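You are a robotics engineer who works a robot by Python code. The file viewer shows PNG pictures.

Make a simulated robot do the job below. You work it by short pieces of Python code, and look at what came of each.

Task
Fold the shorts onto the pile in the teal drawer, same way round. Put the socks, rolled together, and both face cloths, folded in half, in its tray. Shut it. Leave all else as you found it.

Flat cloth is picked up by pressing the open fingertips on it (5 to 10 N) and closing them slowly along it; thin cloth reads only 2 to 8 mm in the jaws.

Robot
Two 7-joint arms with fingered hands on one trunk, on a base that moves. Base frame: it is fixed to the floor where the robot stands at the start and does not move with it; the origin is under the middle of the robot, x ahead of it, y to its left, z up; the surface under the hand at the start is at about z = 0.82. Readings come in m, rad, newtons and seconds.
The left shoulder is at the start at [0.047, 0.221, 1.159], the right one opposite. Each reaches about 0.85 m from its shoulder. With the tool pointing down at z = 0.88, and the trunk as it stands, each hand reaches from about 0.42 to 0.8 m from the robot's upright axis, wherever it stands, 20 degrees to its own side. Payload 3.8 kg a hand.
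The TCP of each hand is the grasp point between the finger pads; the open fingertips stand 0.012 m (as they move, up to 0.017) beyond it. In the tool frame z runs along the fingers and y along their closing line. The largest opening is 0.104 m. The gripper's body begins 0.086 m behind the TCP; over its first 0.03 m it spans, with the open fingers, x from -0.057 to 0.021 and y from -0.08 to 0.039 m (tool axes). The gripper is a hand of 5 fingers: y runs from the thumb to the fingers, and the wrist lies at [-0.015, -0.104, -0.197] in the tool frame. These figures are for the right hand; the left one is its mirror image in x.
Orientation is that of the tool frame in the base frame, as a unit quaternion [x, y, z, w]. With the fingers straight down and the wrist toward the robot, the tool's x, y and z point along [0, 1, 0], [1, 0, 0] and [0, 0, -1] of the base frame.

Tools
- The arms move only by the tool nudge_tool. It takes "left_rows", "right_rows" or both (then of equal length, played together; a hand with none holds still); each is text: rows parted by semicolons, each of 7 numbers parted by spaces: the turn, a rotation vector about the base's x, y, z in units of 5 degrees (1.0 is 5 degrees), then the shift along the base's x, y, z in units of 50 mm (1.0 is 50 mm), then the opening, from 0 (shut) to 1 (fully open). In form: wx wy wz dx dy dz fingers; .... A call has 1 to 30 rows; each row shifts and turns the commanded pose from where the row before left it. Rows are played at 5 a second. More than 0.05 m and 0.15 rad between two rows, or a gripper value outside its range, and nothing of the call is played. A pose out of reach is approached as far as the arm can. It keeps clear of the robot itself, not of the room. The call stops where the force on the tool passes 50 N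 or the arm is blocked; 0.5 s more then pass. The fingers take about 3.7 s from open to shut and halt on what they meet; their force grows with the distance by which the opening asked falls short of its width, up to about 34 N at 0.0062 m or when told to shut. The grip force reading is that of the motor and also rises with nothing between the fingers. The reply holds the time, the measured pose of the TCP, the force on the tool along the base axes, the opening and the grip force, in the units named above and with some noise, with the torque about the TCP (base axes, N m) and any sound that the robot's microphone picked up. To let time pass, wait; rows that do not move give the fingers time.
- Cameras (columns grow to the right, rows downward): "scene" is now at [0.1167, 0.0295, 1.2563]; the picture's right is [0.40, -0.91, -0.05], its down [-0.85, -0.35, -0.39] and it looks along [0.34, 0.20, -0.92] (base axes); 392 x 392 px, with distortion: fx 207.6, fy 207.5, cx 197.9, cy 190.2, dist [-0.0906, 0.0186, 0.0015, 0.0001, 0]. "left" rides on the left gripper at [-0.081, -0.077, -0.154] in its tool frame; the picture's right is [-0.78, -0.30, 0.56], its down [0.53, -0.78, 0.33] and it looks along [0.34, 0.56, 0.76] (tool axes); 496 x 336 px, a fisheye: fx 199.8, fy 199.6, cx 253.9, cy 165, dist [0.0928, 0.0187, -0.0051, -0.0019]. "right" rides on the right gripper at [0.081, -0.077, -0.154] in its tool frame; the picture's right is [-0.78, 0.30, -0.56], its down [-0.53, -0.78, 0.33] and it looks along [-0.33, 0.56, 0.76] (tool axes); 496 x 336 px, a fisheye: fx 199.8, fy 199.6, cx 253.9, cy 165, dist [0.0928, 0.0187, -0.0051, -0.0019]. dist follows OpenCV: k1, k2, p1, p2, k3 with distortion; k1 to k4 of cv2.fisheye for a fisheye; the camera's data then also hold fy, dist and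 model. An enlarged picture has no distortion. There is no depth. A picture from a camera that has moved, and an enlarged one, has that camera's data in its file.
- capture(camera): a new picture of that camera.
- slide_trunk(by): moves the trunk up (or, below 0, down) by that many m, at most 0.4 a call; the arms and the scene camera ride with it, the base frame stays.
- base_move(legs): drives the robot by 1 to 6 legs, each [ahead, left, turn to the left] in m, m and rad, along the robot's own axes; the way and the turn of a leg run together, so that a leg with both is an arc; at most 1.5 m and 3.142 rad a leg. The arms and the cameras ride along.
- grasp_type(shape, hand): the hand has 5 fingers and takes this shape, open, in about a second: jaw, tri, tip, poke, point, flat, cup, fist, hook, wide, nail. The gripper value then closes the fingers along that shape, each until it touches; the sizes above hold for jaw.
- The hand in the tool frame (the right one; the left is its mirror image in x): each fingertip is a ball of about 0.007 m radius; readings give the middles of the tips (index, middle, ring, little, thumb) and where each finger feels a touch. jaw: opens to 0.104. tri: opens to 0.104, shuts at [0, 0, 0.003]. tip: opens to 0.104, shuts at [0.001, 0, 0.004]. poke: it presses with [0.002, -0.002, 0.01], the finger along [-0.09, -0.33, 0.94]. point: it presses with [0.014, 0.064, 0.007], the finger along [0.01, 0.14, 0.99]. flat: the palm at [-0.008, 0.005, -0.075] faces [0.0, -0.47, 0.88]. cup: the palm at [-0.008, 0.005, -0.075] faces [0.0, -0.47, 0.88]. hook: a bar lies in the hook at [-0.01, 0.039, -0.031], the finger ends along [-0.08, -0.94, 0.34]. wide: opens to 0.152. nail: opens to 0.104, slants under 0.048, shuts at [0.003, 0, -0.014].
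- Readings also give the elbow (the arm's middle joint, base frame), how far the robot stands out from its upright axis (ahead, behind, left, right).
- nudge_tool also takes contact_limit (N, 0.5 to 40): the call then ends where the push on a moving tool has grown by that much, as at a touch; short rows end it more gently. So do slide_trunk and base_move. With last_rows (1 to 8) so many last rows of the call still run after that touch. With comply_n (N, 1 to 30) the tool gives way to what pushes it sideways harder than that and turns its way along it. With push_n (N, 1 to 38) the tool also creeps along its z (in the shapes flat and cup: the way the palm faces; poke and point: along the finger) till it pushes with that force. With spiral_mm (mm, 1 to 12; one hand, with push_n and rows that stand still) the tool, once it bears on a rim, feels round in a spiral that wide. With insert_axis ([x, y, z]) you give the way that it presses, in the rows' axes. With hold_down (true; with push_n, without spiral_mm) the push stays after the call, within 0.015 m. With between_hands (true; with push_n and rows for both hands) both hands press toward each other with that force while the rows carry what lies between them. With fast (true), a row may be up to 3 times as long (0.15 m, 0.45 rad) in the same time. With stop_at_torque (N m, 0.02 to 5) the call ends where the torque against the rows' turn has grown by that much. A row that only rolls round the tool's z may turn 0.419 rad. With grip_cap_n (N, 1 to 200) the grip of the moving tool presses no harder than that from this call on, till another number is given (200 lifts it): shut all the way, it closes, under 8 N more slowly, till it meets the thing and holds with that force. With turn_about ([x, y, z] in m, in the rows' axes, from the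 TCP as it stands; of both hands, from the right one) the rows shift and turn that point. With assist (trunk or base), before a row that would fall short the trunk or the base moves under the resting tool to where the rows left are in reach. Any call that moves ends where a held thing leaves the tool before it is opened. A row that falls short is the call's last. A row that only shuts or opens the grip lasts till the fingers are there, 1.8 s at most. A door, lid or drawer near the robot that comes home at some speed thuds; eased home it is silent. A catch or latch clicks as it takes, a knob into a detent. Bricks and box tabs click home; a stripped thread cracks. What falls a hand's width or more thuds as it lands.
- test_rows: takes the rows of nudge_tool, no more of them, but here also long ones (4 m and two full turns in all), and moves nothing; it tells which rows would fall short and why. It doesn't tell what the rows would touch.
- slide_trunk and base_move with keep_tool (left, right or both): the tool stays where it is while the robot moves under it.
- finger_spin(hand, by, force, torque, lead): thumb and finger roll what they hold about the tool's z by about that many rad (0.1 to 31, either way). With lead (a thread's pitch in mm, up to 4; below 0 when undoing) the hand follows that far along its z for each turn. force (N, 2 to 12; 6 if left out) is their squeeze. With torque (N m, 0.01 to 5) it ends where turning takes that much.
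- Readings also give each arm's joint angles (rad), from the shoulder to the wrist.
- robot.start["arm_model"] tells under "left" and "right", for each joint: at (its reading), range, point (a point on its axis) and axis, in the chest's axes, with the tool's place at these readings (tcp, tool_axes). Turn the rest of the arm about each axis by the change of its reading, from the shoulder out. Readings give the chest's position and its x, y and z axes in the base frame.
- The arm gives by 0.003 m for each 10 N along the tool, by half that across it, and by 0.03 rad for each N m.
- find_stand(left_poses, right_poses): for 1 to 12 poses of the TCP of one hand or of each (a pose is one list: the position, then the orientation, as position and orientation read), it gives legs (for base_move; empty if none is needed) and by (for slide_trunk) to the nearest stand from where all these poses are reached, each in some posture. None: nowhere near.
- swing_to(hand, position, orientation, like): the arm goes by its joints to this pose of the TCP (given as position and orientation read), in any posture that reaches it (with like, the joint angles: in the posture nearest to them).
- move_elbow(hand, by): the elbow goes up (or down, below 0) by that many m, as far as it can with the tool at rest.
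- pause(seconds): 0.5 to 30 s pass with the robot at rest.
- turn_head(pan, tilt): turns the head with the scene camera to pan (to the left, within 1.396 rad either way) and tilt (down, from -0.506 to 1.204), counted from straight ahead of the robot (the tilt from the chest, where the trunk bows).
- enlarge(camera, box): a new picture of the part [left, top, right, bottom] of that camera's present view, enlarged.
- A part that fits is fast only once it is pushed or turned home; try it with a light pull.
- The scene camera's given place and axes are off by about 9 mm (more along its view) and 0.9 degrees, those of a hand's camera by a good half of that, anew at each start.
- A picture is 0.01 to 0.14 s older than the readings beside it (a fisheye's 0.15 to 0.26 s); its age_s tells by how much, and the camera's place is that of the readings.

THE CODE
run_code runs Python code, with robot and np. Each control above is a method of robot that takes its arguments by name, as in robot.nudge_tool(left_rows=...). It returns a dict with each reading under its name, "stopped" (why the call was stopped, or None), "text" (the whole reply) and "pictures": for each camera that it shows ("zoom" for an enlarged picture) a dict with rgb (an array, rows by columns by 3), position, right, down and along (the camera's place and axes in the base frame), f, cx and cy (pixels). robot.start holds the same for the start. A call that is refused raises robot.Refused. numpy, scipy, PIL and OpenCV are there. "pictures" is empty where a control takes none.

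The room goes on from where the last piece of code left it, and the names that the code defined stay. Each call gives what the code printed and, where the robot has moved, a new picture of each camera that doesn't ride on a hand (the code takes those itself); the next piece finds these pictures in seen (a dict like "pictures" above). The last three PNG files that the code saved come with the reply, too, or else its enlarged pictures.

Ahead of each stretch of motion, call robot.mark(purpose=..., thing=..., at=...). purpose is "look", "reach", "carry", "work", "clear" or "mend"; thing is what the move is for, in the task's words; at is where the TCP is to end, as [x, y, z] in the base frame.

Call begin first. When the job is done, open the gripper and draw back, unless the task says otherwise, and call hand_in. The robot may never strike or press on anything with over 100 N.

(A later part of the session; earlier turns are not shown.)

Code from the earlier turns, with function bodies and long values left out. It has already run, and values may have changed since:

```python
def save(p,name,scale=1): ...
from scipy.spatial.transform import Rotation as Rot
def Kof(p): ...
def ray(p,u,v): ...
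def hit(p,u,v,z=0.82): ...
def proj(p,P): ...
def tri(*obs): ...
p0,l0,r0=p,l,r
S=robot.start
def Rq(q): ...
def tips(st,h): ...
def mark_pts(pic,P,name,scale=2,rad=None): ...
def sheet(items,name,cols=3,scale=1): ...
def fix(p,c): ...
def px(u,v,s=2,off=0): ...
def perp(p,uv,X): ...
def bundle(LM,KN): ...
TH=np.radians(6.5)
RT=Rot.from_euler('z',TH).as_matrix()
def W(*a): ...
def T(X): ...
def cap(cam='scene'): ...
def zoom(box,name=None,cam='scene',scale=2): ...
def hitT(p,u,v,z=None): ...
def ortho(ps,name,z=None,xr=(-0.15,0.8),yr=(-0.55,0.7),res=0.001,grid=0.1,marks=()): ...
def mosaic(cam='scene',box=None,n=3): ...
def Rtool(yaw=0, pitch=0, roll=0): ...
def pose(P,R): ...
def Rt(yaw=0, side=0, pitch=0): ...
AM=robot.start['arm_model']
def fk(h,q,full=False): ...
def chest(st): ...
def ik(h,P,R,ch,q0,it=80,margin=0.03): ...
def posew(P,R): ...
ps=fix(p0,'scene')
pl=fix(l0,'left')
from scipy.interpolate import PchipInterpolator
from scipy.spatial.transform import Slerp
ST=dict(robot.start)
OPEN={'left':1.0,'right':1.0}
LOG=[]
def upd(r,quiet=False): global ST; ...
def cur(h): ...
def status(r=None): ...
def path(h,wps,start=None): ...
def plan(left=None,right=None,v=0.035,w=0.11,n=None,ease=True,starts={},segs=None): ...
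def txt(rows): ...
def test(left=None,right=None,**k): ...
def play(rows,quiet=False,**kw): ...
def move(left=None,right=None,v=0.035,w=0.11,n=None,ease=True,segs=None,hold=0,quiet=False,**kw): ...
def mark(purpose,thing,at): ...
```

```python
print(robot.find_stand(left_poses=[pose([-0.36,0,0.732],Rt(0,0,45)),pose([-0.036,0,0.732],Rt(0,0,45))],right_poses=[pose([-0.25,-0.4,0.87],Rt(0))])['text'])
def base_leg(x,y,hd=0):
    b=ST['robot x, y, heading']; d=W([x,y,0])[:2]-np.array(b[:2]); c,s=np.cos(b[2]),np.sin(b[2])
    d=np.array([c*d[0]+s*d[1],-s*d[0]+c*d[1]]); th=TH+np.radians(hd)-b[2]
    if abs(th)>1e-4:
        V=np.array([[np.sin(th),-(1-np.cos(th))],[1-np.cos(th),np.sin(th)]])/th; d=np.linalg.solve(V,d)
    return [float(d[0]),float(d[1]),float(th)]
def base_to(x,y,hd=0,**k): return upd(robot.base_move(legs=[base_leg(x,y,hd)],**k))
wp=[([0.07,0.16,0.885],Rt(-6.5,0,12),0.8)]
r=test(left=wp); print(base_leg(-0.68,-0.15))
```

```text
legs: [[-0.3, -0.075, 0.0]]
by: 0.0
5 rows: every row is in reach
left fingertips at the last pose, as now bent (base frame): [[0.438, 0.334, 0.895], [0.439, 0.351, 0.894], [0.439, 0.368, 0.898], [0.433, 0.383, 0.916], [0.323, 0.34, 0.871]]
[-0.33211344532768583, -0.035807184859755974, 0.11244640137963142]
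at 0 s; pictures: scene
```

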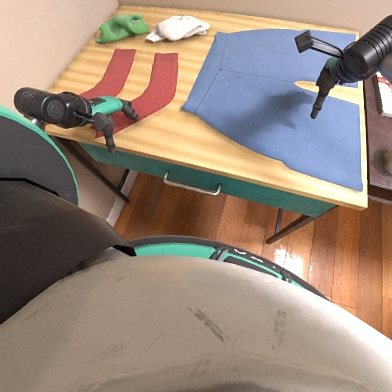

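```python
mark('reach','teal drawer handle',[-0.036,-0.015,0.732])
r=move(left=wp); print(r['text'])
r=base_to(-0.68,-0.15)
upd(robot.turn_head(pan=0.15,tilt=0.85),True)
p1=cap(); save(p1,'a.png',3); l1=cap('left'); r1=cap('right'); sheet([l1,r1],'b.png',2,1.6)
```

```text
t=1.6 stopped: None | base T [-0.3466 -0.1329] hd -6.4
   left [0.0704 0.16   0.8855] F [ 0.   0.3 -0.4] w 0.0868 g 0.1 q [-0.4   0.42  0.52  2.5   0.63 -1.22  0.05] elb [-0.37  0.22  0.92]
   right [ 0.2315 -0.2656  0.8712] F [-0.1  0.2  0. ] w 0.1036 g 0.1 q [ 1.17  0.5  -1.15  1.63  0.58 -1.36  1.  ] elb [-0.1  -0.5   1.03]
   > left joints allow a turn about the tool's z of: [3.84, 0.0]
time_s: 1.6
left_position: [0.3812, 0.3394, 0.8855]
left_orientation: [0.704, 0.703, 0.076, 0.074]
left_wrist_force: [0.0, 0.3, -0.4]
left_ft_torque: [-0.03, -0.04, -0.04]
left_grip_width: 0.0868
left_gripper_force: 0.1
left_shape: jaw
left_fingertips: [[-0.0054, 0.0484, 0.0055], [0.011, 0.0495, 0.0031], [0.0268, 0.0489, -0.0003], [0.0433, 0.0506, -0.0149], [0.0001, -0.0488, 0.0029]]
left_joint angles: [-0.396, 0.415, 0.522, 2.501, 0.632, -1.215, 0.052]
left_elbow: [-0.0619, 0.3521, 0.9199]
right_position: [0.5895, -0.0652, 0.8712]
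right_orientation: [0.705, 0.709, -0.001, -0.004]
right_wrist_force: [-0.1, 0.2, 0.0]
right_ft_torque: [-0.02, -0.01, -0.01]
right_grip_width: 0.1036
right_gripper_force: 0.1
right_shape: jaw
right_fingertips: [[0.0059, 0.0587, 0.0026], [-0.0108, 0.0593, 0.0042], [-0.0281, 0.0584, -0.0001], [-0.0432, 0.0565, -0.0193], [-0.0003, -0.0588, 0.0014]]
right_joint angles: [1.168, 0.504, -1.15, 1.627, 0.585, -1.363, 0.997]
right_elbow: [0.284, -0.339, 1.0329]
left joints allow a turn about the tool's z of: [3.84, 0.0]
trunk travel left (down, up): [-0.236, 0.221]
robot x, y, heading: [0.0001, 0.0012, 0.001]
stands out: [0.67, 0.32, 0.42, 0.42]
chest position: [0.0077, 0.0001, 1.1634]
chest axes: [[0.9917, 0.0, -0.1286], [0.0, 1.0, -0.0001], [0.1286, 0.0001, 0.9917]]
head pan, tilt: [0.417, 1.051]
t=8.1 stopped: stopped in leg 1: the robot was blocked (the scanner: something stands in an arm's way); the commanded pose is now the measured one | base T [-0.6416 -0.1453] hd -1.2
   left [-0.2531  0.1866  0.8851] F [ 0.1  0.1 -0.5] w 0.0818 g 0.1 q [-0.4   0.41  0.52  2.5   0.63 -1.21  0.05] elb [-0.7   0.21  0.92]
   right [-0.0526 -0.2225  0.8713] F [-0.1  0.  -0.3] w 0.1036 g 0.0 q [ 1.17  0.5  -1.15  1.63  0.58 -1.36  1.  ] elb [-0.36 -0.49  1.03]
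   > stops so far: 1
   > stopped in leg 1: the robot was blocked (the scanner: something stands in an arm's way); the commanded pose is now the measured one
at 9 s; pictures: scene, a.png, b.png
```

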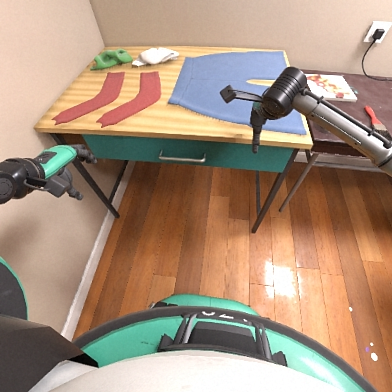

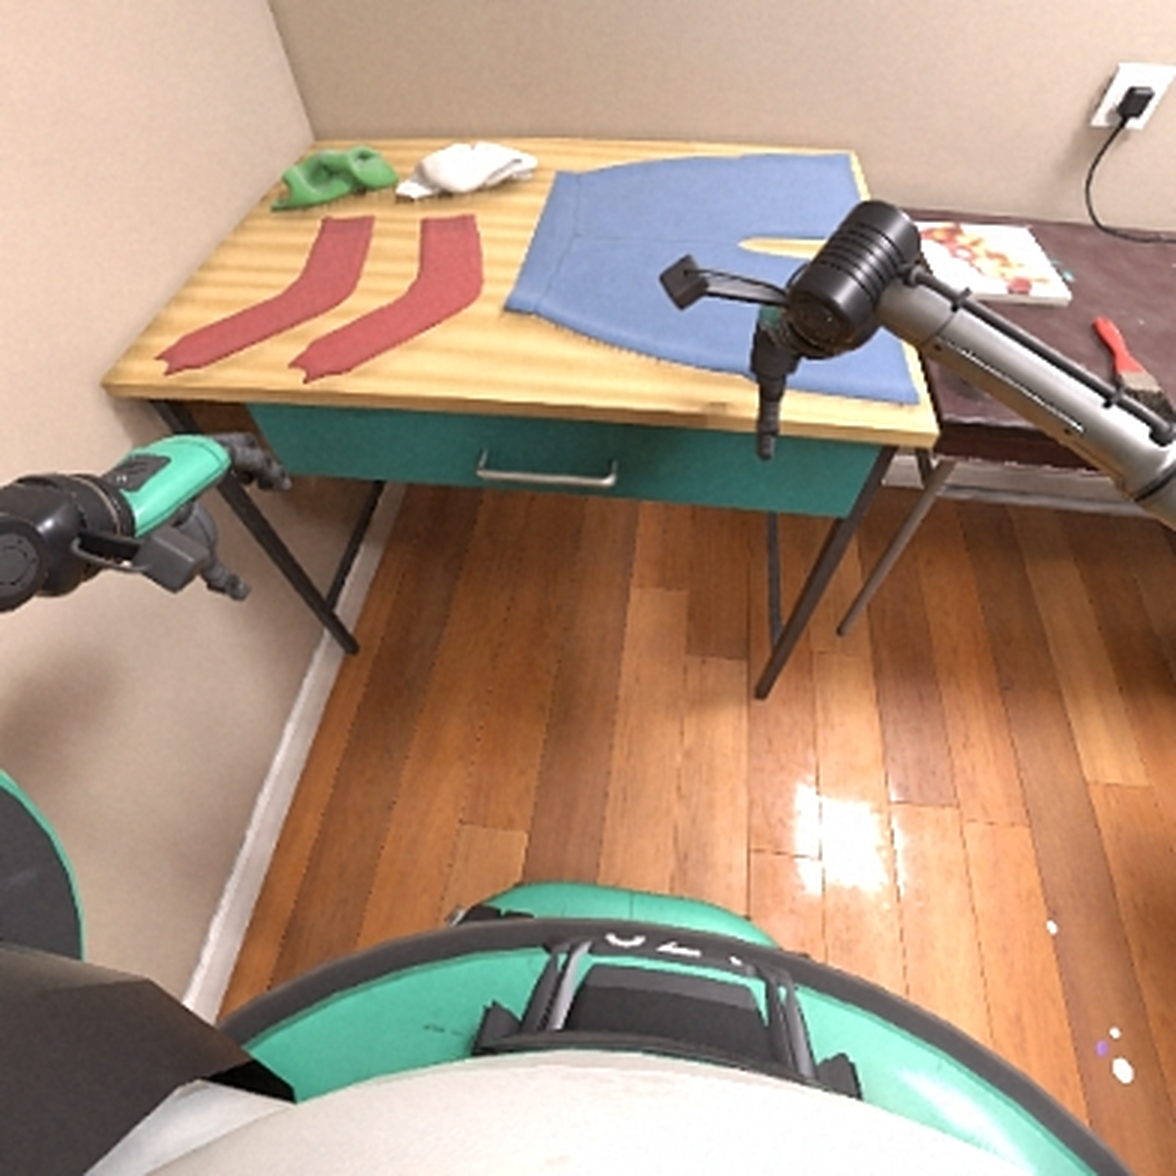

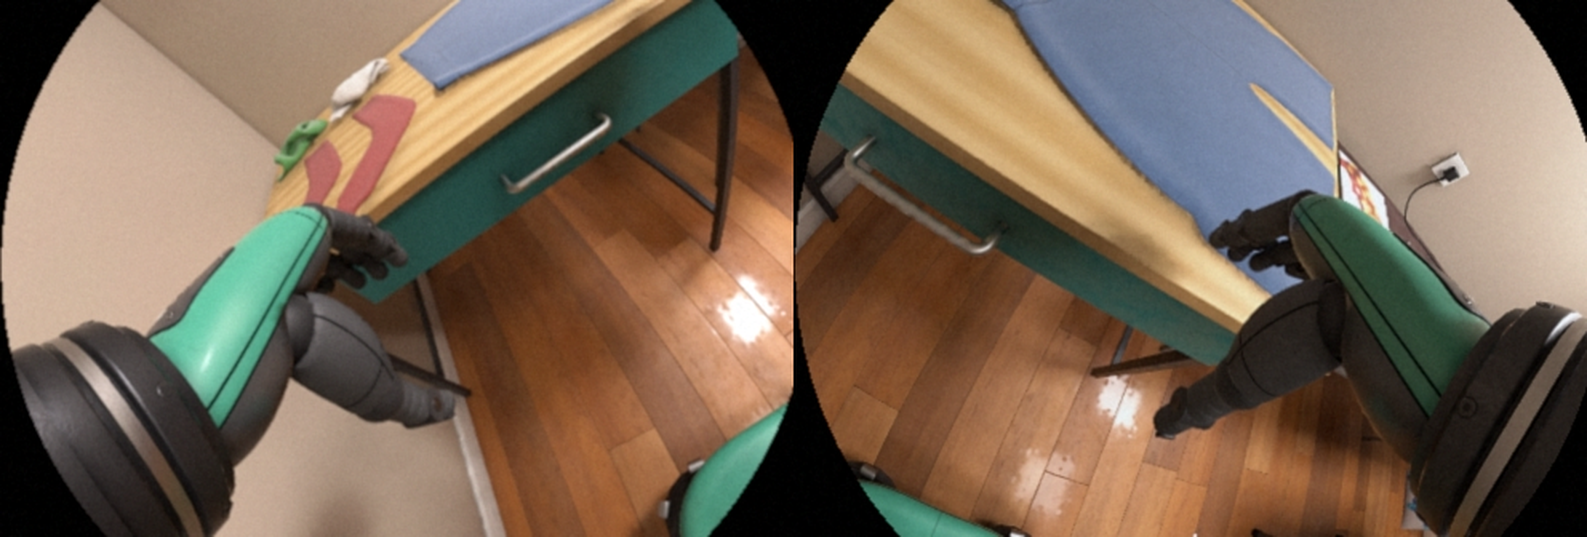

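```python
mark('look','what stands beside the robot',cur('left')[0])
upd(robot.turn_head(pan=1.39,tilt=0.6),True); pa=cap()
upd(robot.turn_head(pan=-1.39,tilt=0.6),True); pb=cap()
sheet([pa,pb],'a.png',2,2.5); print(ST['stands out'])
```

```text
[0.67, 0.37, 0.42, 0.42]
at 14 s; pictures: scene, a.png
```

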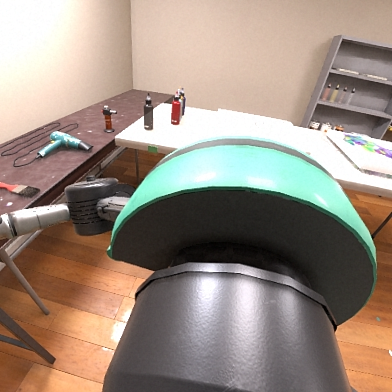

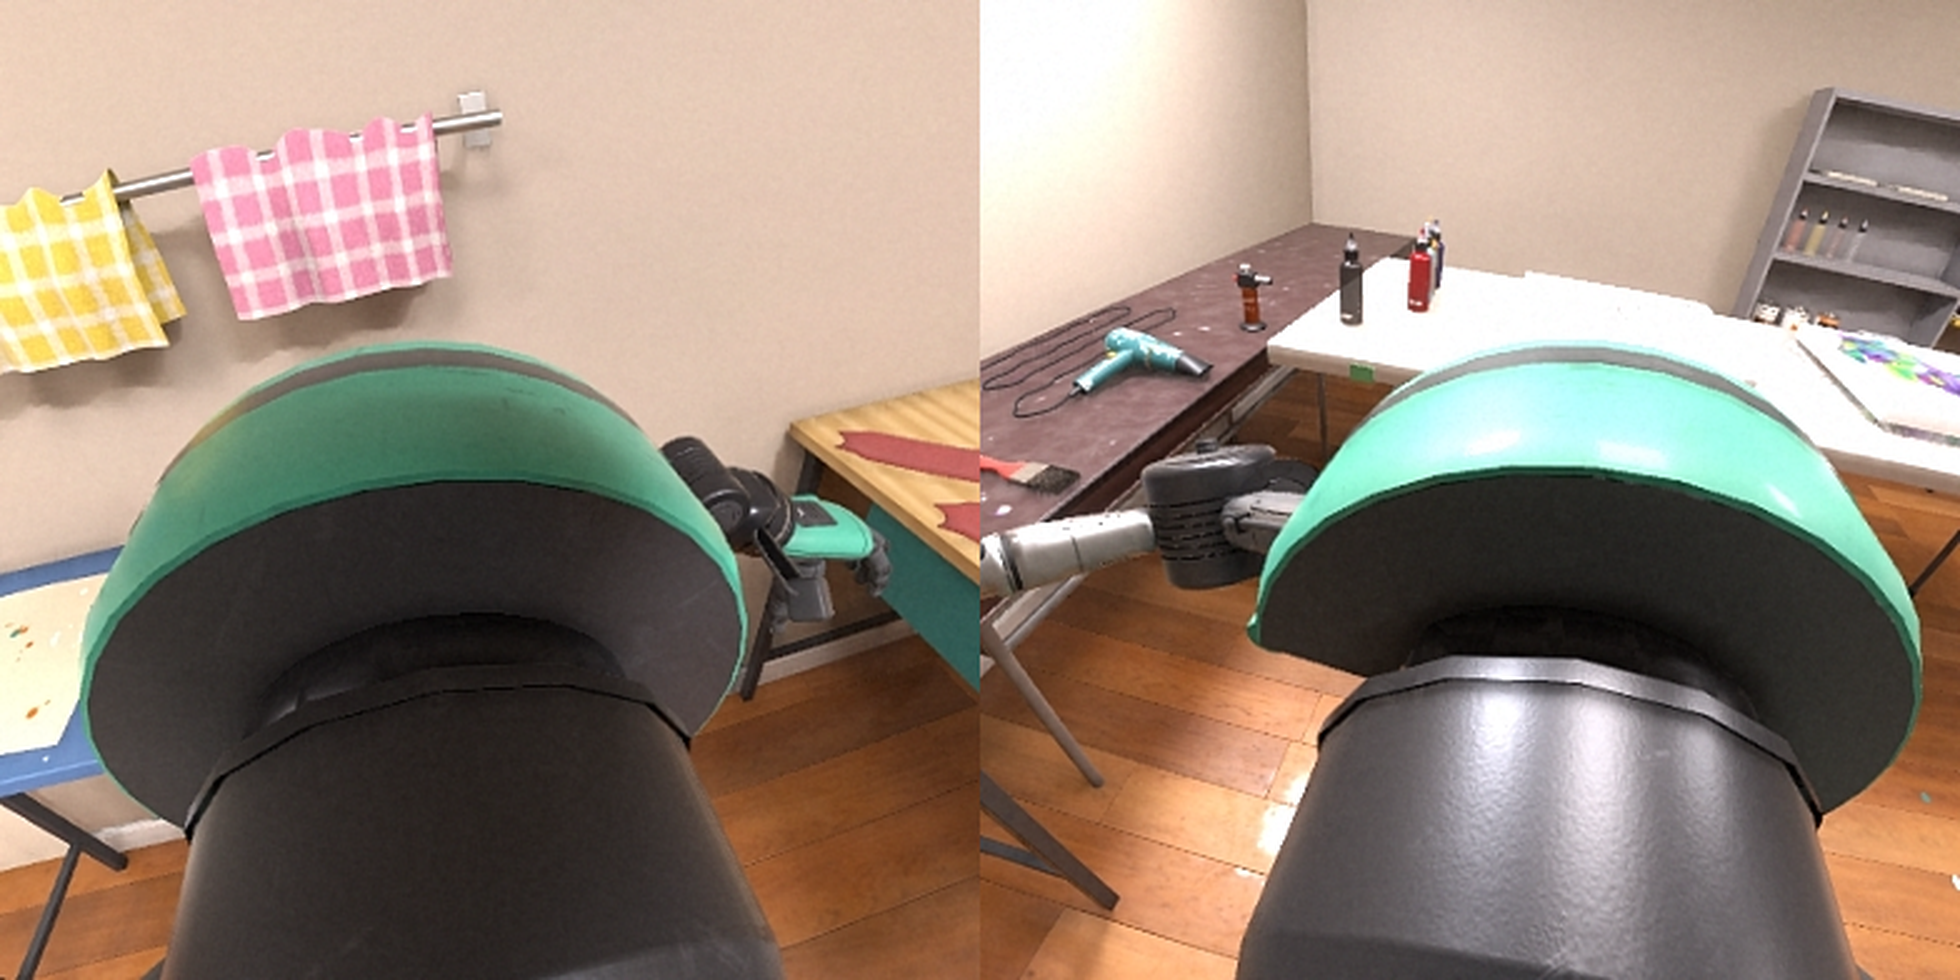

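```python
def hitplane(p,u,v,ax,val):
    o=T(p['position']); d=ray(p,u,v)@RT; return o+d*(val-o[ax])/d[ax]
print('table back edge at wall',hitplane(pa,122/2.5,547/2.5,1,0.55),hitplane(pa,1/2.5,574/2.5,1,0.55))
print('leg foot',hitT(pa,123/2.5,866/2.5,0))
for z in (0.7,0.75,0.8,0.85): print(z,hitT(pa,100/2.5,762/2.5,z),hitT(pa,1/2.5,785/2.5,z),hitT(pa,90/2.5,700/2.5,z),hitT(pa,1/2.5,752/2.5,z))
print('rail',hitplane(pa,500/2.5,118/2.5,1,0.49))
print('white table',hitT(pb,(1270-980)/2.5,345/2.5,0.75),hitT(pb,(1958-980)/2.5,470/2.5,0.75))
upd(robot.turn_head(pan=0.15,tilt=0.85),True)
p1=cap(); zs=zoom([140,120,230,210]); zl=zoom([290,50,400,160],cam='left'); zr=zoom([10,60,150,200],cam='right')
sheet([zs,zl,zr],'a.png',3,1.3)
```

```text
table back edge at wall [-1.0397  0.55    0.8831] [-1.2199  0.55    0.8854]
leg foot [-1.5497  0.5176  0.    ]
0.7 [-1.101   0.3451  0.7   ] [-1.2373  0.3438  0.7   ] [-1.1583  0.4502  0.7   ] [-1.266   0.3947  0.7   ]
0.75 [-1.0567  0.3118  0.75  ] [-1.1815  0.3106  0.75  ] [-1.1092  0.4081  0.75  ] [-1.2079  0.3572  0.75  ]
0.8 [-1.0123  0.2784  0.8   ] [-1.1258  0.2774  0.8   ] [-1.06   0.366  0.8  ] [-1.1498  0.3198  0.8   ]
0.85 [-0.9679  0.2451  0.85  ] [-1.0701  0.2441  0.85  ] [-1.0109  0.3239  0.85  ] [-1.0917  0.2823  0.85  ]
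rail [-0.4532  0.49    1.2945]
white table [ 0.0787 -1.3675  0.75  ] [-1.67   -1.4128  0.75  ]
at 16 s; pictures: scene, a.png
```

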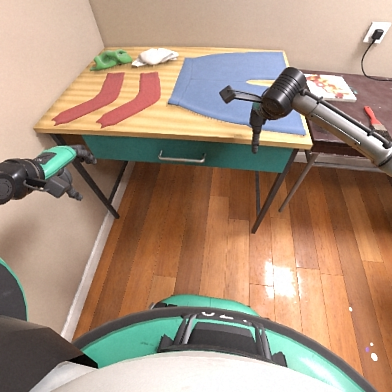

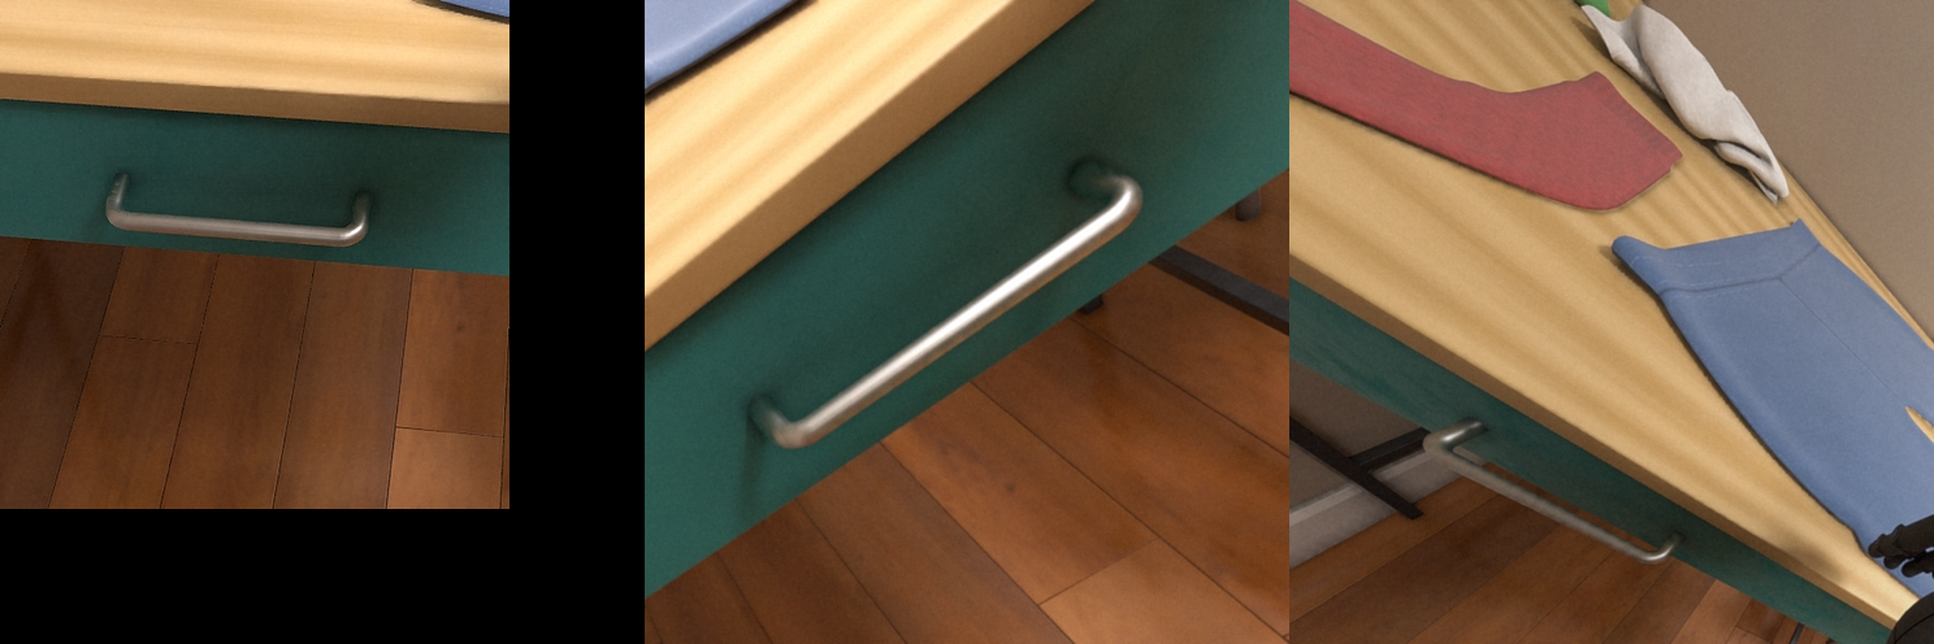

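```python
s_=1.3; o1=496*s_; o2=2*496*s_
for nm,a,b,c in (('Lroot',(123,180),(762,410),(1477,428)),('Rroot',(363,200),(1090,177),(1676,541)),('Lc',(116,216),(792,435),(1435,445)),('Rc',(353,235),(1130,198),(1657,557))):
    X,e=tri((zs,*px(*a,s_)),(zl,*px(*b,s_,o1)),(zr,*px(*c,s_,o2))); print(nm,T(X),e)
Rh=Rt(0,0,50); zt=RT.T@Rh[:,2]; G=np.array([-0.036,-0.015,0.732])+0.005*zt
wp=[(G-0.07*zt+[0,0.01,0],Rh,0.45),(G,Rh,0.42)]
test(left=wp+[(G+[-0.3,0,0],Rh,0.42)])
def sim(h,wps,ch=None,q0=None,start=None,show=4,**k):
    o=plan(**{h:wps},starts={h:start} if start else {},**k)[h]; q=np.array(ST[h+'_joint angles'] if q0 is None else q0); ch=ch or chest(ST); worst=0
    for i,(P,R_) in enumerate(zip(o[1],o[2].as_matrix())):
        q,e=ik(h,W(P),R_,ch,q); worst=max(worst,e)
        if show and (i%show==0 or i==len(o[1])-1 or e>0.002): print(i,P,'e %.3f'%e,np.round(q,2),'elb',np.round(T(ch[0]+ch[1]@fk(h,q,True)[2][3]),2))
    return q,worst
sim('left',wp+[(G+[-0.3,0,0],Rh,0.42)])
```

```text
Lroot [-0.0118  0.0767  0.735 ] [0.0018, 0.0011, 0.001]
Rroot [-0.016  -0.0774  0.7378] [0.002, 0.0011, 0.0011]
Lc [-0.0407  0.0747  0.7364] [0.0018, 0.0004, 0.0018]
Rc [-0.04   -0.0752  0.736 ] [0.0013, 0.0014, 0.0023]
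27 rows: left hand would fall short: row 25, 26, 27 (row 25: the arm would meet the robot's body; short by 0.012 m and 0.0 rad; the last pose is in reach with the trunk moved by -0.05 m; with assist the robot looks for a place from which the rows are in reach)
left fingertips at the last pose, as now bent (base frame): [[0.035, 0.118, 0.763], [0.033, 0.135, 0.763], [0.029, 0.15, 0.767], [0.017, 0.165, 0.777], [-0.029, 0.117, 0.689]]
0 [-0.2531  0.1866  0.8851] e 0.004 [-0.37  0.4   0.52  2.48  0.64 -1.23  0.03] elb [-0.69  0.21  0.92]
1 [-0.247   0.1726  0.8823] e 0.007 [-0.35  0.36  0.46  2.48  0.58 -1.2   0.02] elb [-0.69  0.19  0.91]
2 [-0.2342  0.146   0.8757] e 0.008 [-0.34  0.31  0.35  2.48  0.44 -1.11  0.04] elb [-0.69  0.17  0.9 ]
3 [-0.2207  0.1212  0.8681] e 0.004 [-0.35  0.24  0.23  2.48  0.3  -1.02  0.07] elb [-0.69  0.15  0.89]
4 [-0.2066  0.0984  0.8596] e 0.000 [-0.35  0.18  0.14  2.46  0.17 -0.92  0.08] elb [-0.69  0.13  0.89]
8 [-0.1449  0.0278  0.8175] e 0.000 [-0.27 -0.05 -0.06  2.15 -0.16 -0.45  0.09] elb [-0.68  0.06  0.88]
12 [-0.0756 -0.0076  0.7657] e 0.000 [-0.07 -0.22  0.    1.67 -0.29  0.04  0.08] elb [-0.62  0.01  0.87]
16 [-0.036  -0.015   0.7288] e 0.000 [ 0.1  -0.25  0.08  1.39 -0.31  0.16  0.05] elb [-0.57  0.    0.87]
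20 [-0.0857 -0.015   0.7288] e 0.000 [-0.07 -0.25  0.03  1.56 -0.31  0.17  0.06] elb [-0.62  0.    0.87]
24 [-0.2158 -0.015   0.7288] e 0.000 [-0.5  -0.26 -0.04  1.86 -0.31  0.29  0.06] elb [-0.73  0.    0.91]
27 [-0.3322 -0.015   0.7288] e 0.000 [-0.86 -0.27 -0.07  1.98 -0.3   0.53  0.04] elb [-0.81  0.    0.98]
at 16 s; pictures: scene
```

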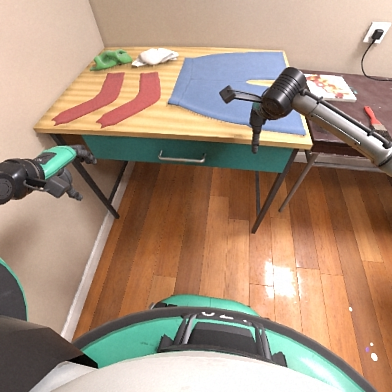

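```python
G=np.array([-0.042,-0.005,0.735])+0.005*zt
mark('reach','teal drawer handle',G)
r=move(left=[(G-0.055*zt,Rh,0.42)])
l2=cap('left'); r2=cap('right'); p2=cap()
bar=[W([-0.043,y,0.735]) for y in(-0.06,-0.03,0,0.03,0.06)]
sheet([mark_pts(l2,bar,None),mark_pts(r2,bar,None)],'a.png',2)
```

```text
t=17.2 stopped: stopped in row 4 (left hand): the arm was blocked; the commanded pose is now the measured one | base T [-0.6417 -0.1453] hd -1.2
   left [-0.2127  0.1418  0.857 ] F [ 0.   0.  -0.7] w 0.0426 g 29.2 q [-0.36  0.3   0.28  2.43  0.35 -0.98  0.08] elb [-0.69  0.17  0.9 ]
   right [-0.0526 -0.2224  0.8712] F [ 0.2 -0.4 -0.3] w 0.1036 g 0.0 q [ 1.17  0.5  -1.15  1.63  0.58 -1.36  1.  ] elb [-0.36 -0.49  1.03]
   > left joints allow a turn about the tool's z of: [4.014, -0.524]
   > the left forearm leant on something, up to 17 N
   > stops so far: 2
   > stopped in row 4 (left hand): the arm was blocked; the commanded pose is now the measured one
at 17 s; pictures: scene, a.png
```

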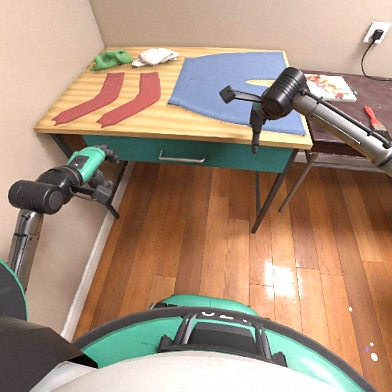

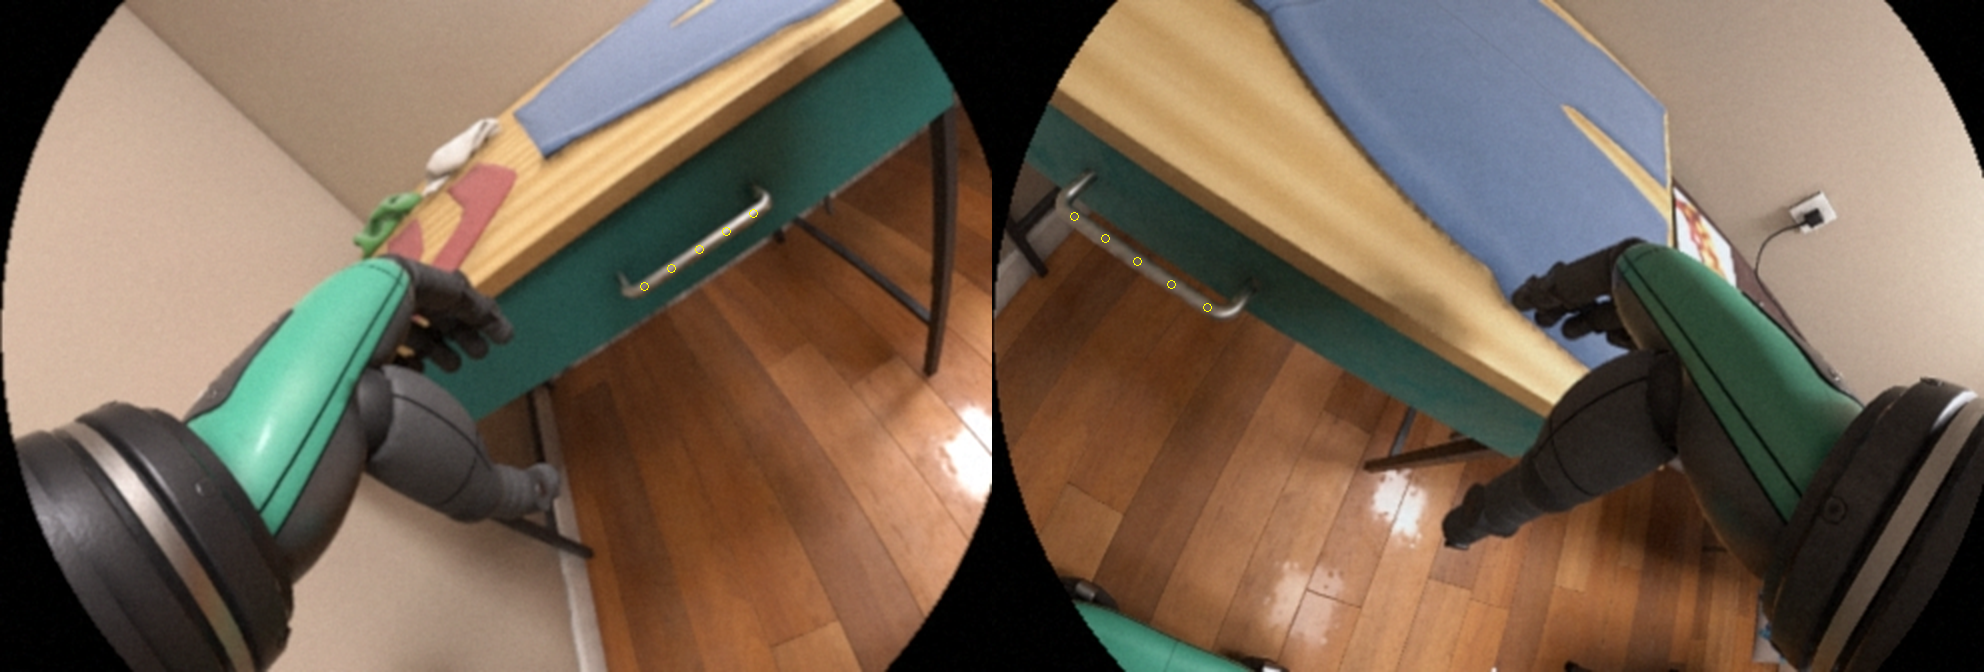

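```python
OPEN['left']=0.42
mark('mend','left arm clear of the side table',cur('left')[0]+[0,-0.1,0])
r=base_to(-0.635,-0.25,-1.2)
wp=[(G-0.055*zt,Rh,0.42)]
sim('left',wp+[(G,Rh,0.42),(G+[-0.3,0,0],Rh,0.42)]); test(left=wp+[(G,Rh,0.42),(G+[-0.3,0,0],Rh,0.42)])
```

```text
t=19.0 stopped: None | base T [-0.6361 -0.2459] hd -1.1
   left [-0.2054  0.041   0.8567] F [ 0.   0.1 -0.4] w 0.0683 g 0.1 q [-0.36  0.3   0.28  2.44  0.35 -0.98  0.08] elb [-0.69  0.07  0.9 ]
   right [-0.0454 -0.3231  0.8713] F [-0.  -0.2 -0.2] w 0.1036 g 0.0 q [ 1.17  0.5  -1.15  1.63  0.58 -1.36  1.  ] elb [-0.36 -0.59  1.03]
   > stops so far: 2
0 [-0.2054  0.041   0.8567] e 0.000 [-0.36  0.3   0.28  2.43  0.35 -0.98  0.07] elb [-0.68  0.07  0.9 ]
4 [-0.1385  0.0063  0.8113] e 0.000 [-0.28  0.15  0.1   2.14  0.15 -0.46  0.03] elb [-0.67  0.02  0.88]
8 [-0.0573 -0.005   0.7482] e 0.000 [-0.03  0.11  0.02  1.59  0.11  0.08 -0.  ] elb [-0.6   0.01  0.87]
12 [-0.0481 -0.005   0.7318] e 0.000 [ 0.02  0.11  0.01  1.5   0.11  0.13 -0.  ] elb [-0.58  0.01  0.87]
16 [-0.1136 -0.005   0.7318] e 0.000 [-0.2   0.1   0.03  1.69  0.11  0.15 -0.  ] elb [-0.65  0.01  0.87]
20 [-0.269  -0.005   0.7318] e 0.000 [-0.7   0.09  0.06  1.97  0.11  0.37  0.  ] elb [-0.77  0.01  0.94]
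22 [-0.3382 -0.005   0.7318] e 0.000 [-0.9   0.08  0.06  2.01  0.11  0.53  0.  ] elb [-0.81  0.01  0.98]
22 rows: every row is in reach
left fingertips at the last pose, as now bent (base frame): [[0.023, 0.126, 0.761], [0.021, 0.143, 0.761], [0.017, 0.158, 0.764], [0.007, 0.173, 0.773], [-0.031, 0.126, 0.698]]
at 19 s; pictures: scene
```

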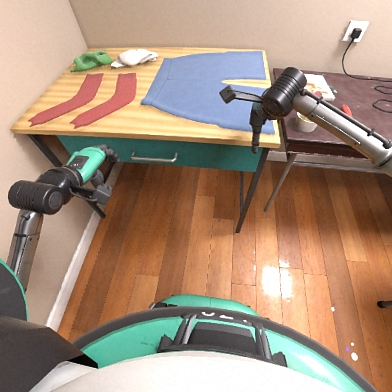

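```python
OPEN['left']=0.65
mark('reach','teal drawer handle',G)
r=move(left=[(G-0.05*zt,Rh,0.42)])
l3=cap('left'); r3=cap('right'); p3=cap()
bar=[W([-0.043,y,0.735]) for y in(-0.06,-0.03,0,0.03,0.06)]
sheet([mark_pts(l3,bar,None),mark_pts(r3,bar,None)],'a.png',2)
```

```text
t=21.0 stopped: None | base T [-0.6362 -0.2458] hd -1.1
   left [-0.0767 -0.0061  0.7645] F [-0.3  0.2 -0.6] w 0.0440 g 0.0 q [-0.1   0.1   0.04  1.71 -0.01  0.04  0.12] elb [-0.62  0.    0.87]
   right [-0.0455 -0.3236  0.8713] F [-0.1 -0.5 -0.1] w 0.1036 g 0.0 q [ 1.17  0.51 -1.15  1.63  0.58 -1.36  1.  ] elb [-0.36 -0.59  1.03]
   > left joints allow a turn about the tool's z of: [5.061, -0.175]
   > stops so far: 2
at 21 s; pictures: scene, a.png
```

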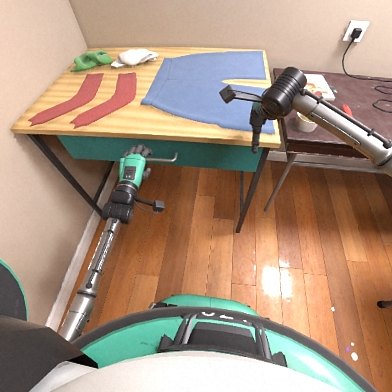

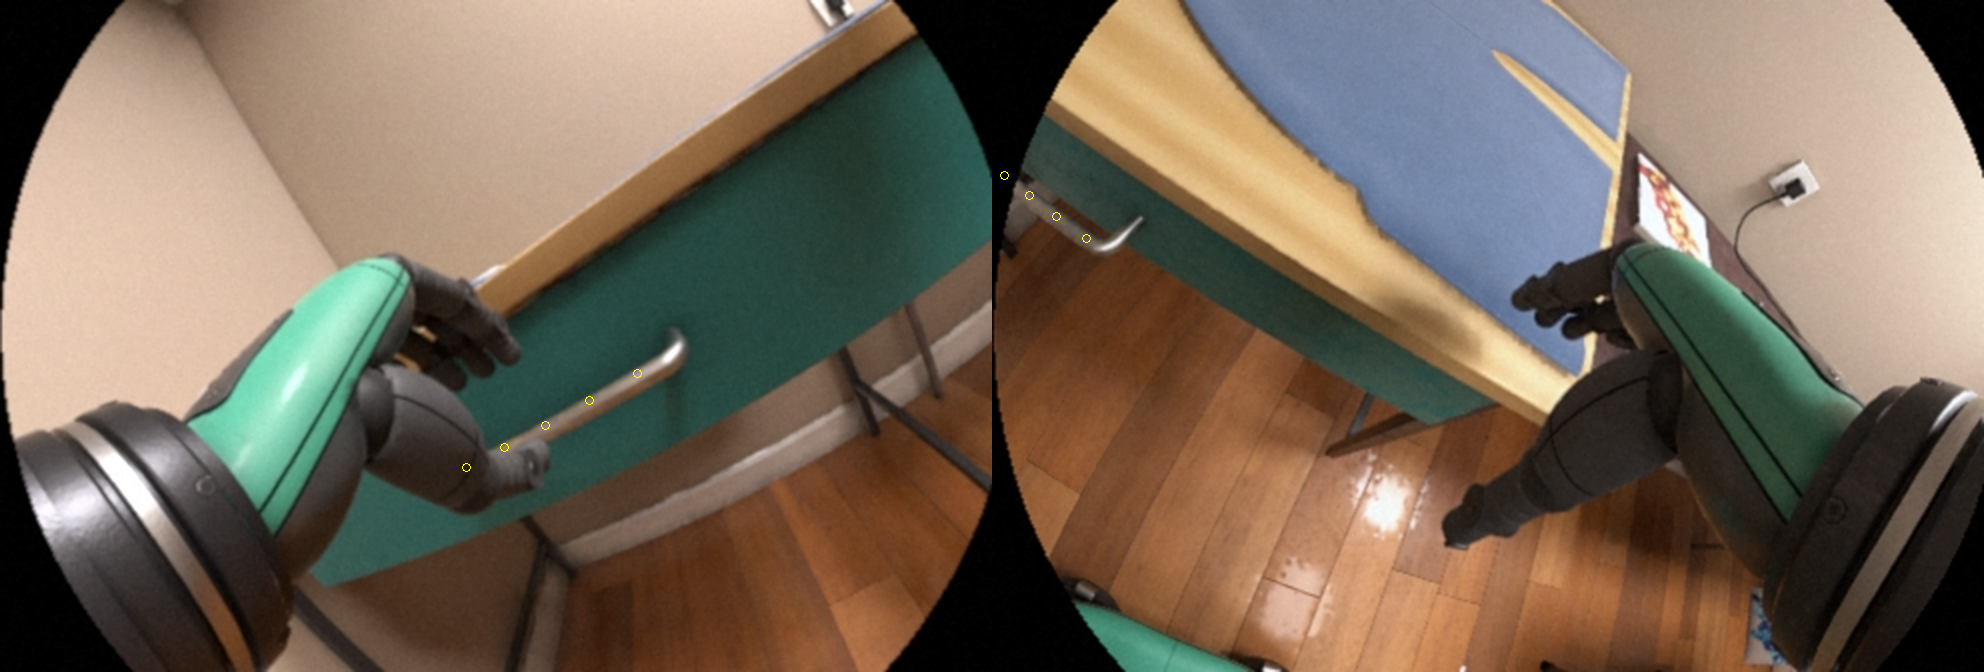

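```python
r=move(left=[(G,Rh,0.38)],v=0.02,contact_limit=10)
if not r['stopped']:
    r=move(left=[(None,None,0.0)],n=1,ease=False,hold=1)
    print(r['text'].split('right_position')[0])
l4=cap('left'); save(l4,'a.png',2)
```

```text
t=23.5 stopped: None | base T [-0.6362 -0.2458] hd -1.1
   left [-0.0382 -0.0043  0.7321] F [-0.3  0.  -0.5] w 0.0406 g 0.0 q [ 0.05  0.1   0.03  1.47 -0.02  0.13  0.11] elb [-0.57  0.    0.87]
   right [-0.0453 -0.3235  0.8712] F [-0.1 -0.4 -0.2] w 0.1036 g 0.1 q [ 1.17  0.51 -1.15  1.63  0.58 -1.36  1.  ] elb [-0.36 -0.59  1.03]
   > left joints allow a turn about the tool's z of: [5.236, -0.349]
   > stops so far: 2
t=25.6 stopped: None | base T [-0.6362 -0.2458] hd -1.1
   left [-0.0381 -0.0045  0.7329] F [ 0.4 -0.3  1.8] w 0.0070 g 4.5 q [ 0.05  0.1   0.03  1.47 -0.02  0.13  0.11] elb [-0.57  0.    0.87]
   right [-0.0456 -0.3239  0.8714] F [ 0.1 -0.3 -0.1] w 0.1036 g 0.1 q [ 1.17  0.5  -1.15  1.63  0.58 -1.36  1.  ] elb [-0.36 -0.59  1.03]
   > left_touch: [[-0.0064, 0.0061, 0.0061], [0.0108, 0.0062, 0.0059], [0.027, 0.0044, 0.0052], -, [-0.0002, -0.0047, 0.0062]]
   > left joints allow a turn about the tool's z of: [5.236, -0.349]
   > stops so far: 2
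time_s: 25.6
left_position: [0.2921, 0.1637, 0.7329]
left_orientation: [0.604, 0.676, 0.317, 0.281]
left_wrist_force: [0.4, -0.3, 1.8]
left_mean force: [-0.02, 0.14, 0.09]
left_ft_torque: [0.04, -0.12, -0.03]
left_grip_width: 0.007
left_gripper_force: 4.5
left_shape: jaw
left_fingertips: [[-0.0055, 0.0102, 0.0044], [0.0108, 0.0108, 0.0037], [0.0269, 0.0082, 0.0006], [0.0426, 0.0054, -0.0124], [-0.0002, -0.0107, 0.002]]
left_touch: [[-0.0064, 0.0061, 0.0061], [0.0108, 0.0062, 0.0059], [0.027, 0.0044, 0.0052], -, [-0.0002, -0.0047, 0.0062]]
left_joint angles: [0.052, 0.096, 0.026, 1.466, -0.016, 0.127, 0.112]
left_elbow: [-0.241, 0.11, 0.8661]
at 26 s; pictures: scene, a.png
```

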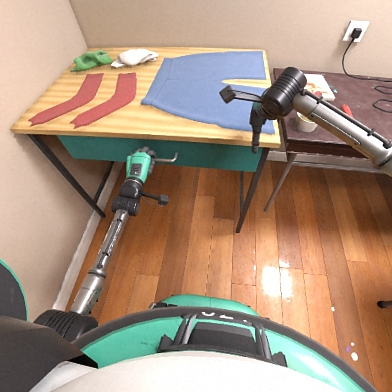

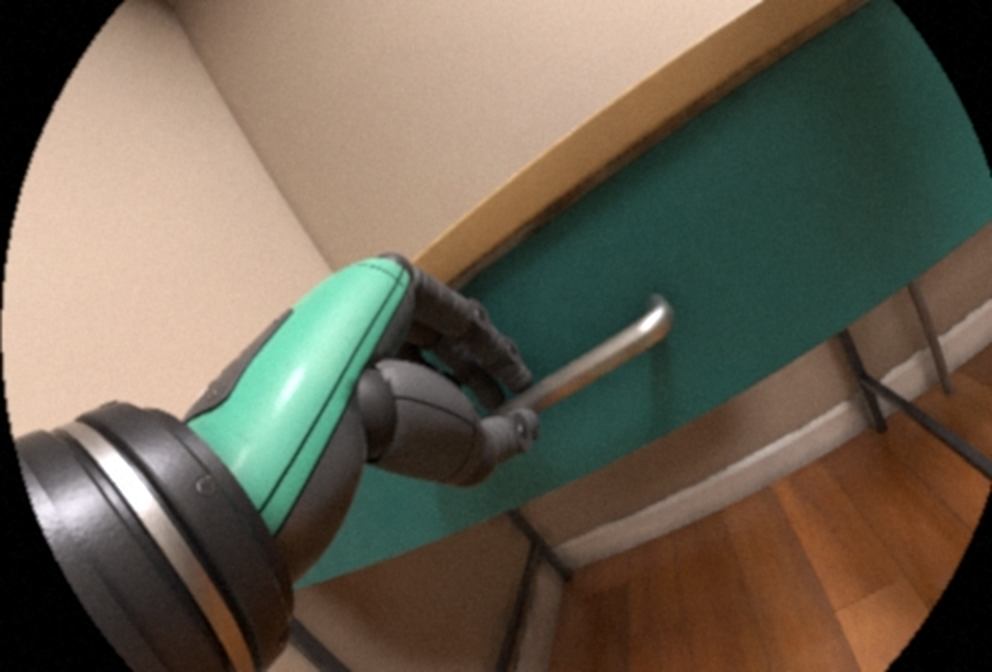

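```python
P=cur('left')[0]; G2=P+0.012*zt
mark('reach','teal drawer handle',G2)
r=move(left=[(None,None,0.19)],n=1,ease=False,quiet=True)
r=move(left=[(G2,Rh,0.19)],n=2,ease=False,contact_limit=8)
r=move(left=[(None,None,0.0)],n=1,ease=False,hold=1)
```

```text
t=27.9 stopped: None | base T [-0.6362 -0.2458] hd -1.1
   left [-0.029  -0.0051  0.7251] F [-0.2  0.1 -0.9] w 0.0196 g 0.0 q [ 0.09  0.09  0.02  1.4  -0.02  0.15  0.11] elb [-0.56  0.    0.87]
   right [-0.0453 -0.3237  0.8713] F [-0.  -0.3 -0.2] w 0.1036 g 0.1 q [ 1.17  0.51 -1.15  1.63  0.58 -1.36  1.  ] elb [-0.36 -0.59  1.03]
   > left joints allow a turn about the tool's z of: [5.236, -0.349]
   > stops so far: 2
t=29.5 stopped: None | base T [-0.6361 -0.2458] hd -1.1
   left [-0.0273 -0.0047  0.7243] F [ 4.4  0.1 -0.7] w 0.0028 g 33.4 q [ 0.1   0.09  0.02  1.4  -0.02  0.15  0.1 ] elb [-0.56  0.    0.87]
   right [-0.045  -0.3239  0.871 ] F [ 0.1 -0.1 -0.3] w 0.1036 g 0.0 q [ 1.17  0.51 -1.15  1.63  0.58 -1.36  1.  ] elb [-0.36 -0.59  1.03]
   > left_touch: [[-0.0056, 0.0048, -0.0024], [0.0106, 0.0034, -0.0004], [0.0279, 0.0049, -0.0018], [0.0435, 0.0045, -0.0069], [-0.0009, -0.0057, -0.0036]]
   > left joints allow a turn about the tool's z of: [5.236, -0.349]
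   > stops so far: 2
at 30 s; pictures: scene
```

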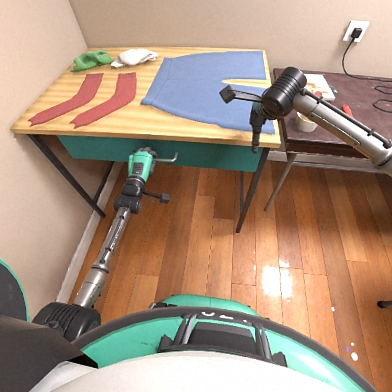

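```python
HG=cur('left')[0].copy()
mark('work','teal drawer',HG+[-0.29,0,0])
r=move(left=[(HG+[-0.29,0,0],)],v=0.022,comply_n=8)
p5=cap(); save(p5,'a.png',3); r5=cap('right'); l5=cap('left'); sheet([l5,r5],'b.png',2,2)
```

```text
t=32.9 stopped: None | base T [-0.6362 -0.2458] hd -1.1
   left [-0.3148 -0.0034  0.7234] F [ 9.3  2.7 -0.7] w 0.0022 g 33.8 q [-0.82  0.04  0.09  1.98 -0.01  0.48  0.09] elb [-0.8  -0.01  0.96]
   right [-0.0446 -0.3235  0.8707] F [-0.  -0.1 -0.3] w 0.1036 g 0.1 q [ 1.17  0.5  -1.15  1.63  0.58 -1.36  1.  ] elb [-0.36 -0.59  1.03]
   > left_touch: [[-0.0059, 0.0045, -0.0025], [0.0122, 0.0039, 0.0003], [0.0277, 0.0046, -0.0029], [0.0442, 0.0047, -0.008], [-0.0007, -0.0047, -0.0021]]
   > left joints allow a turn about the tool's z of: [1.92, -0.349]
   > stops so far: 2
at 33 s; pictures: scene, a.png, b.png
```

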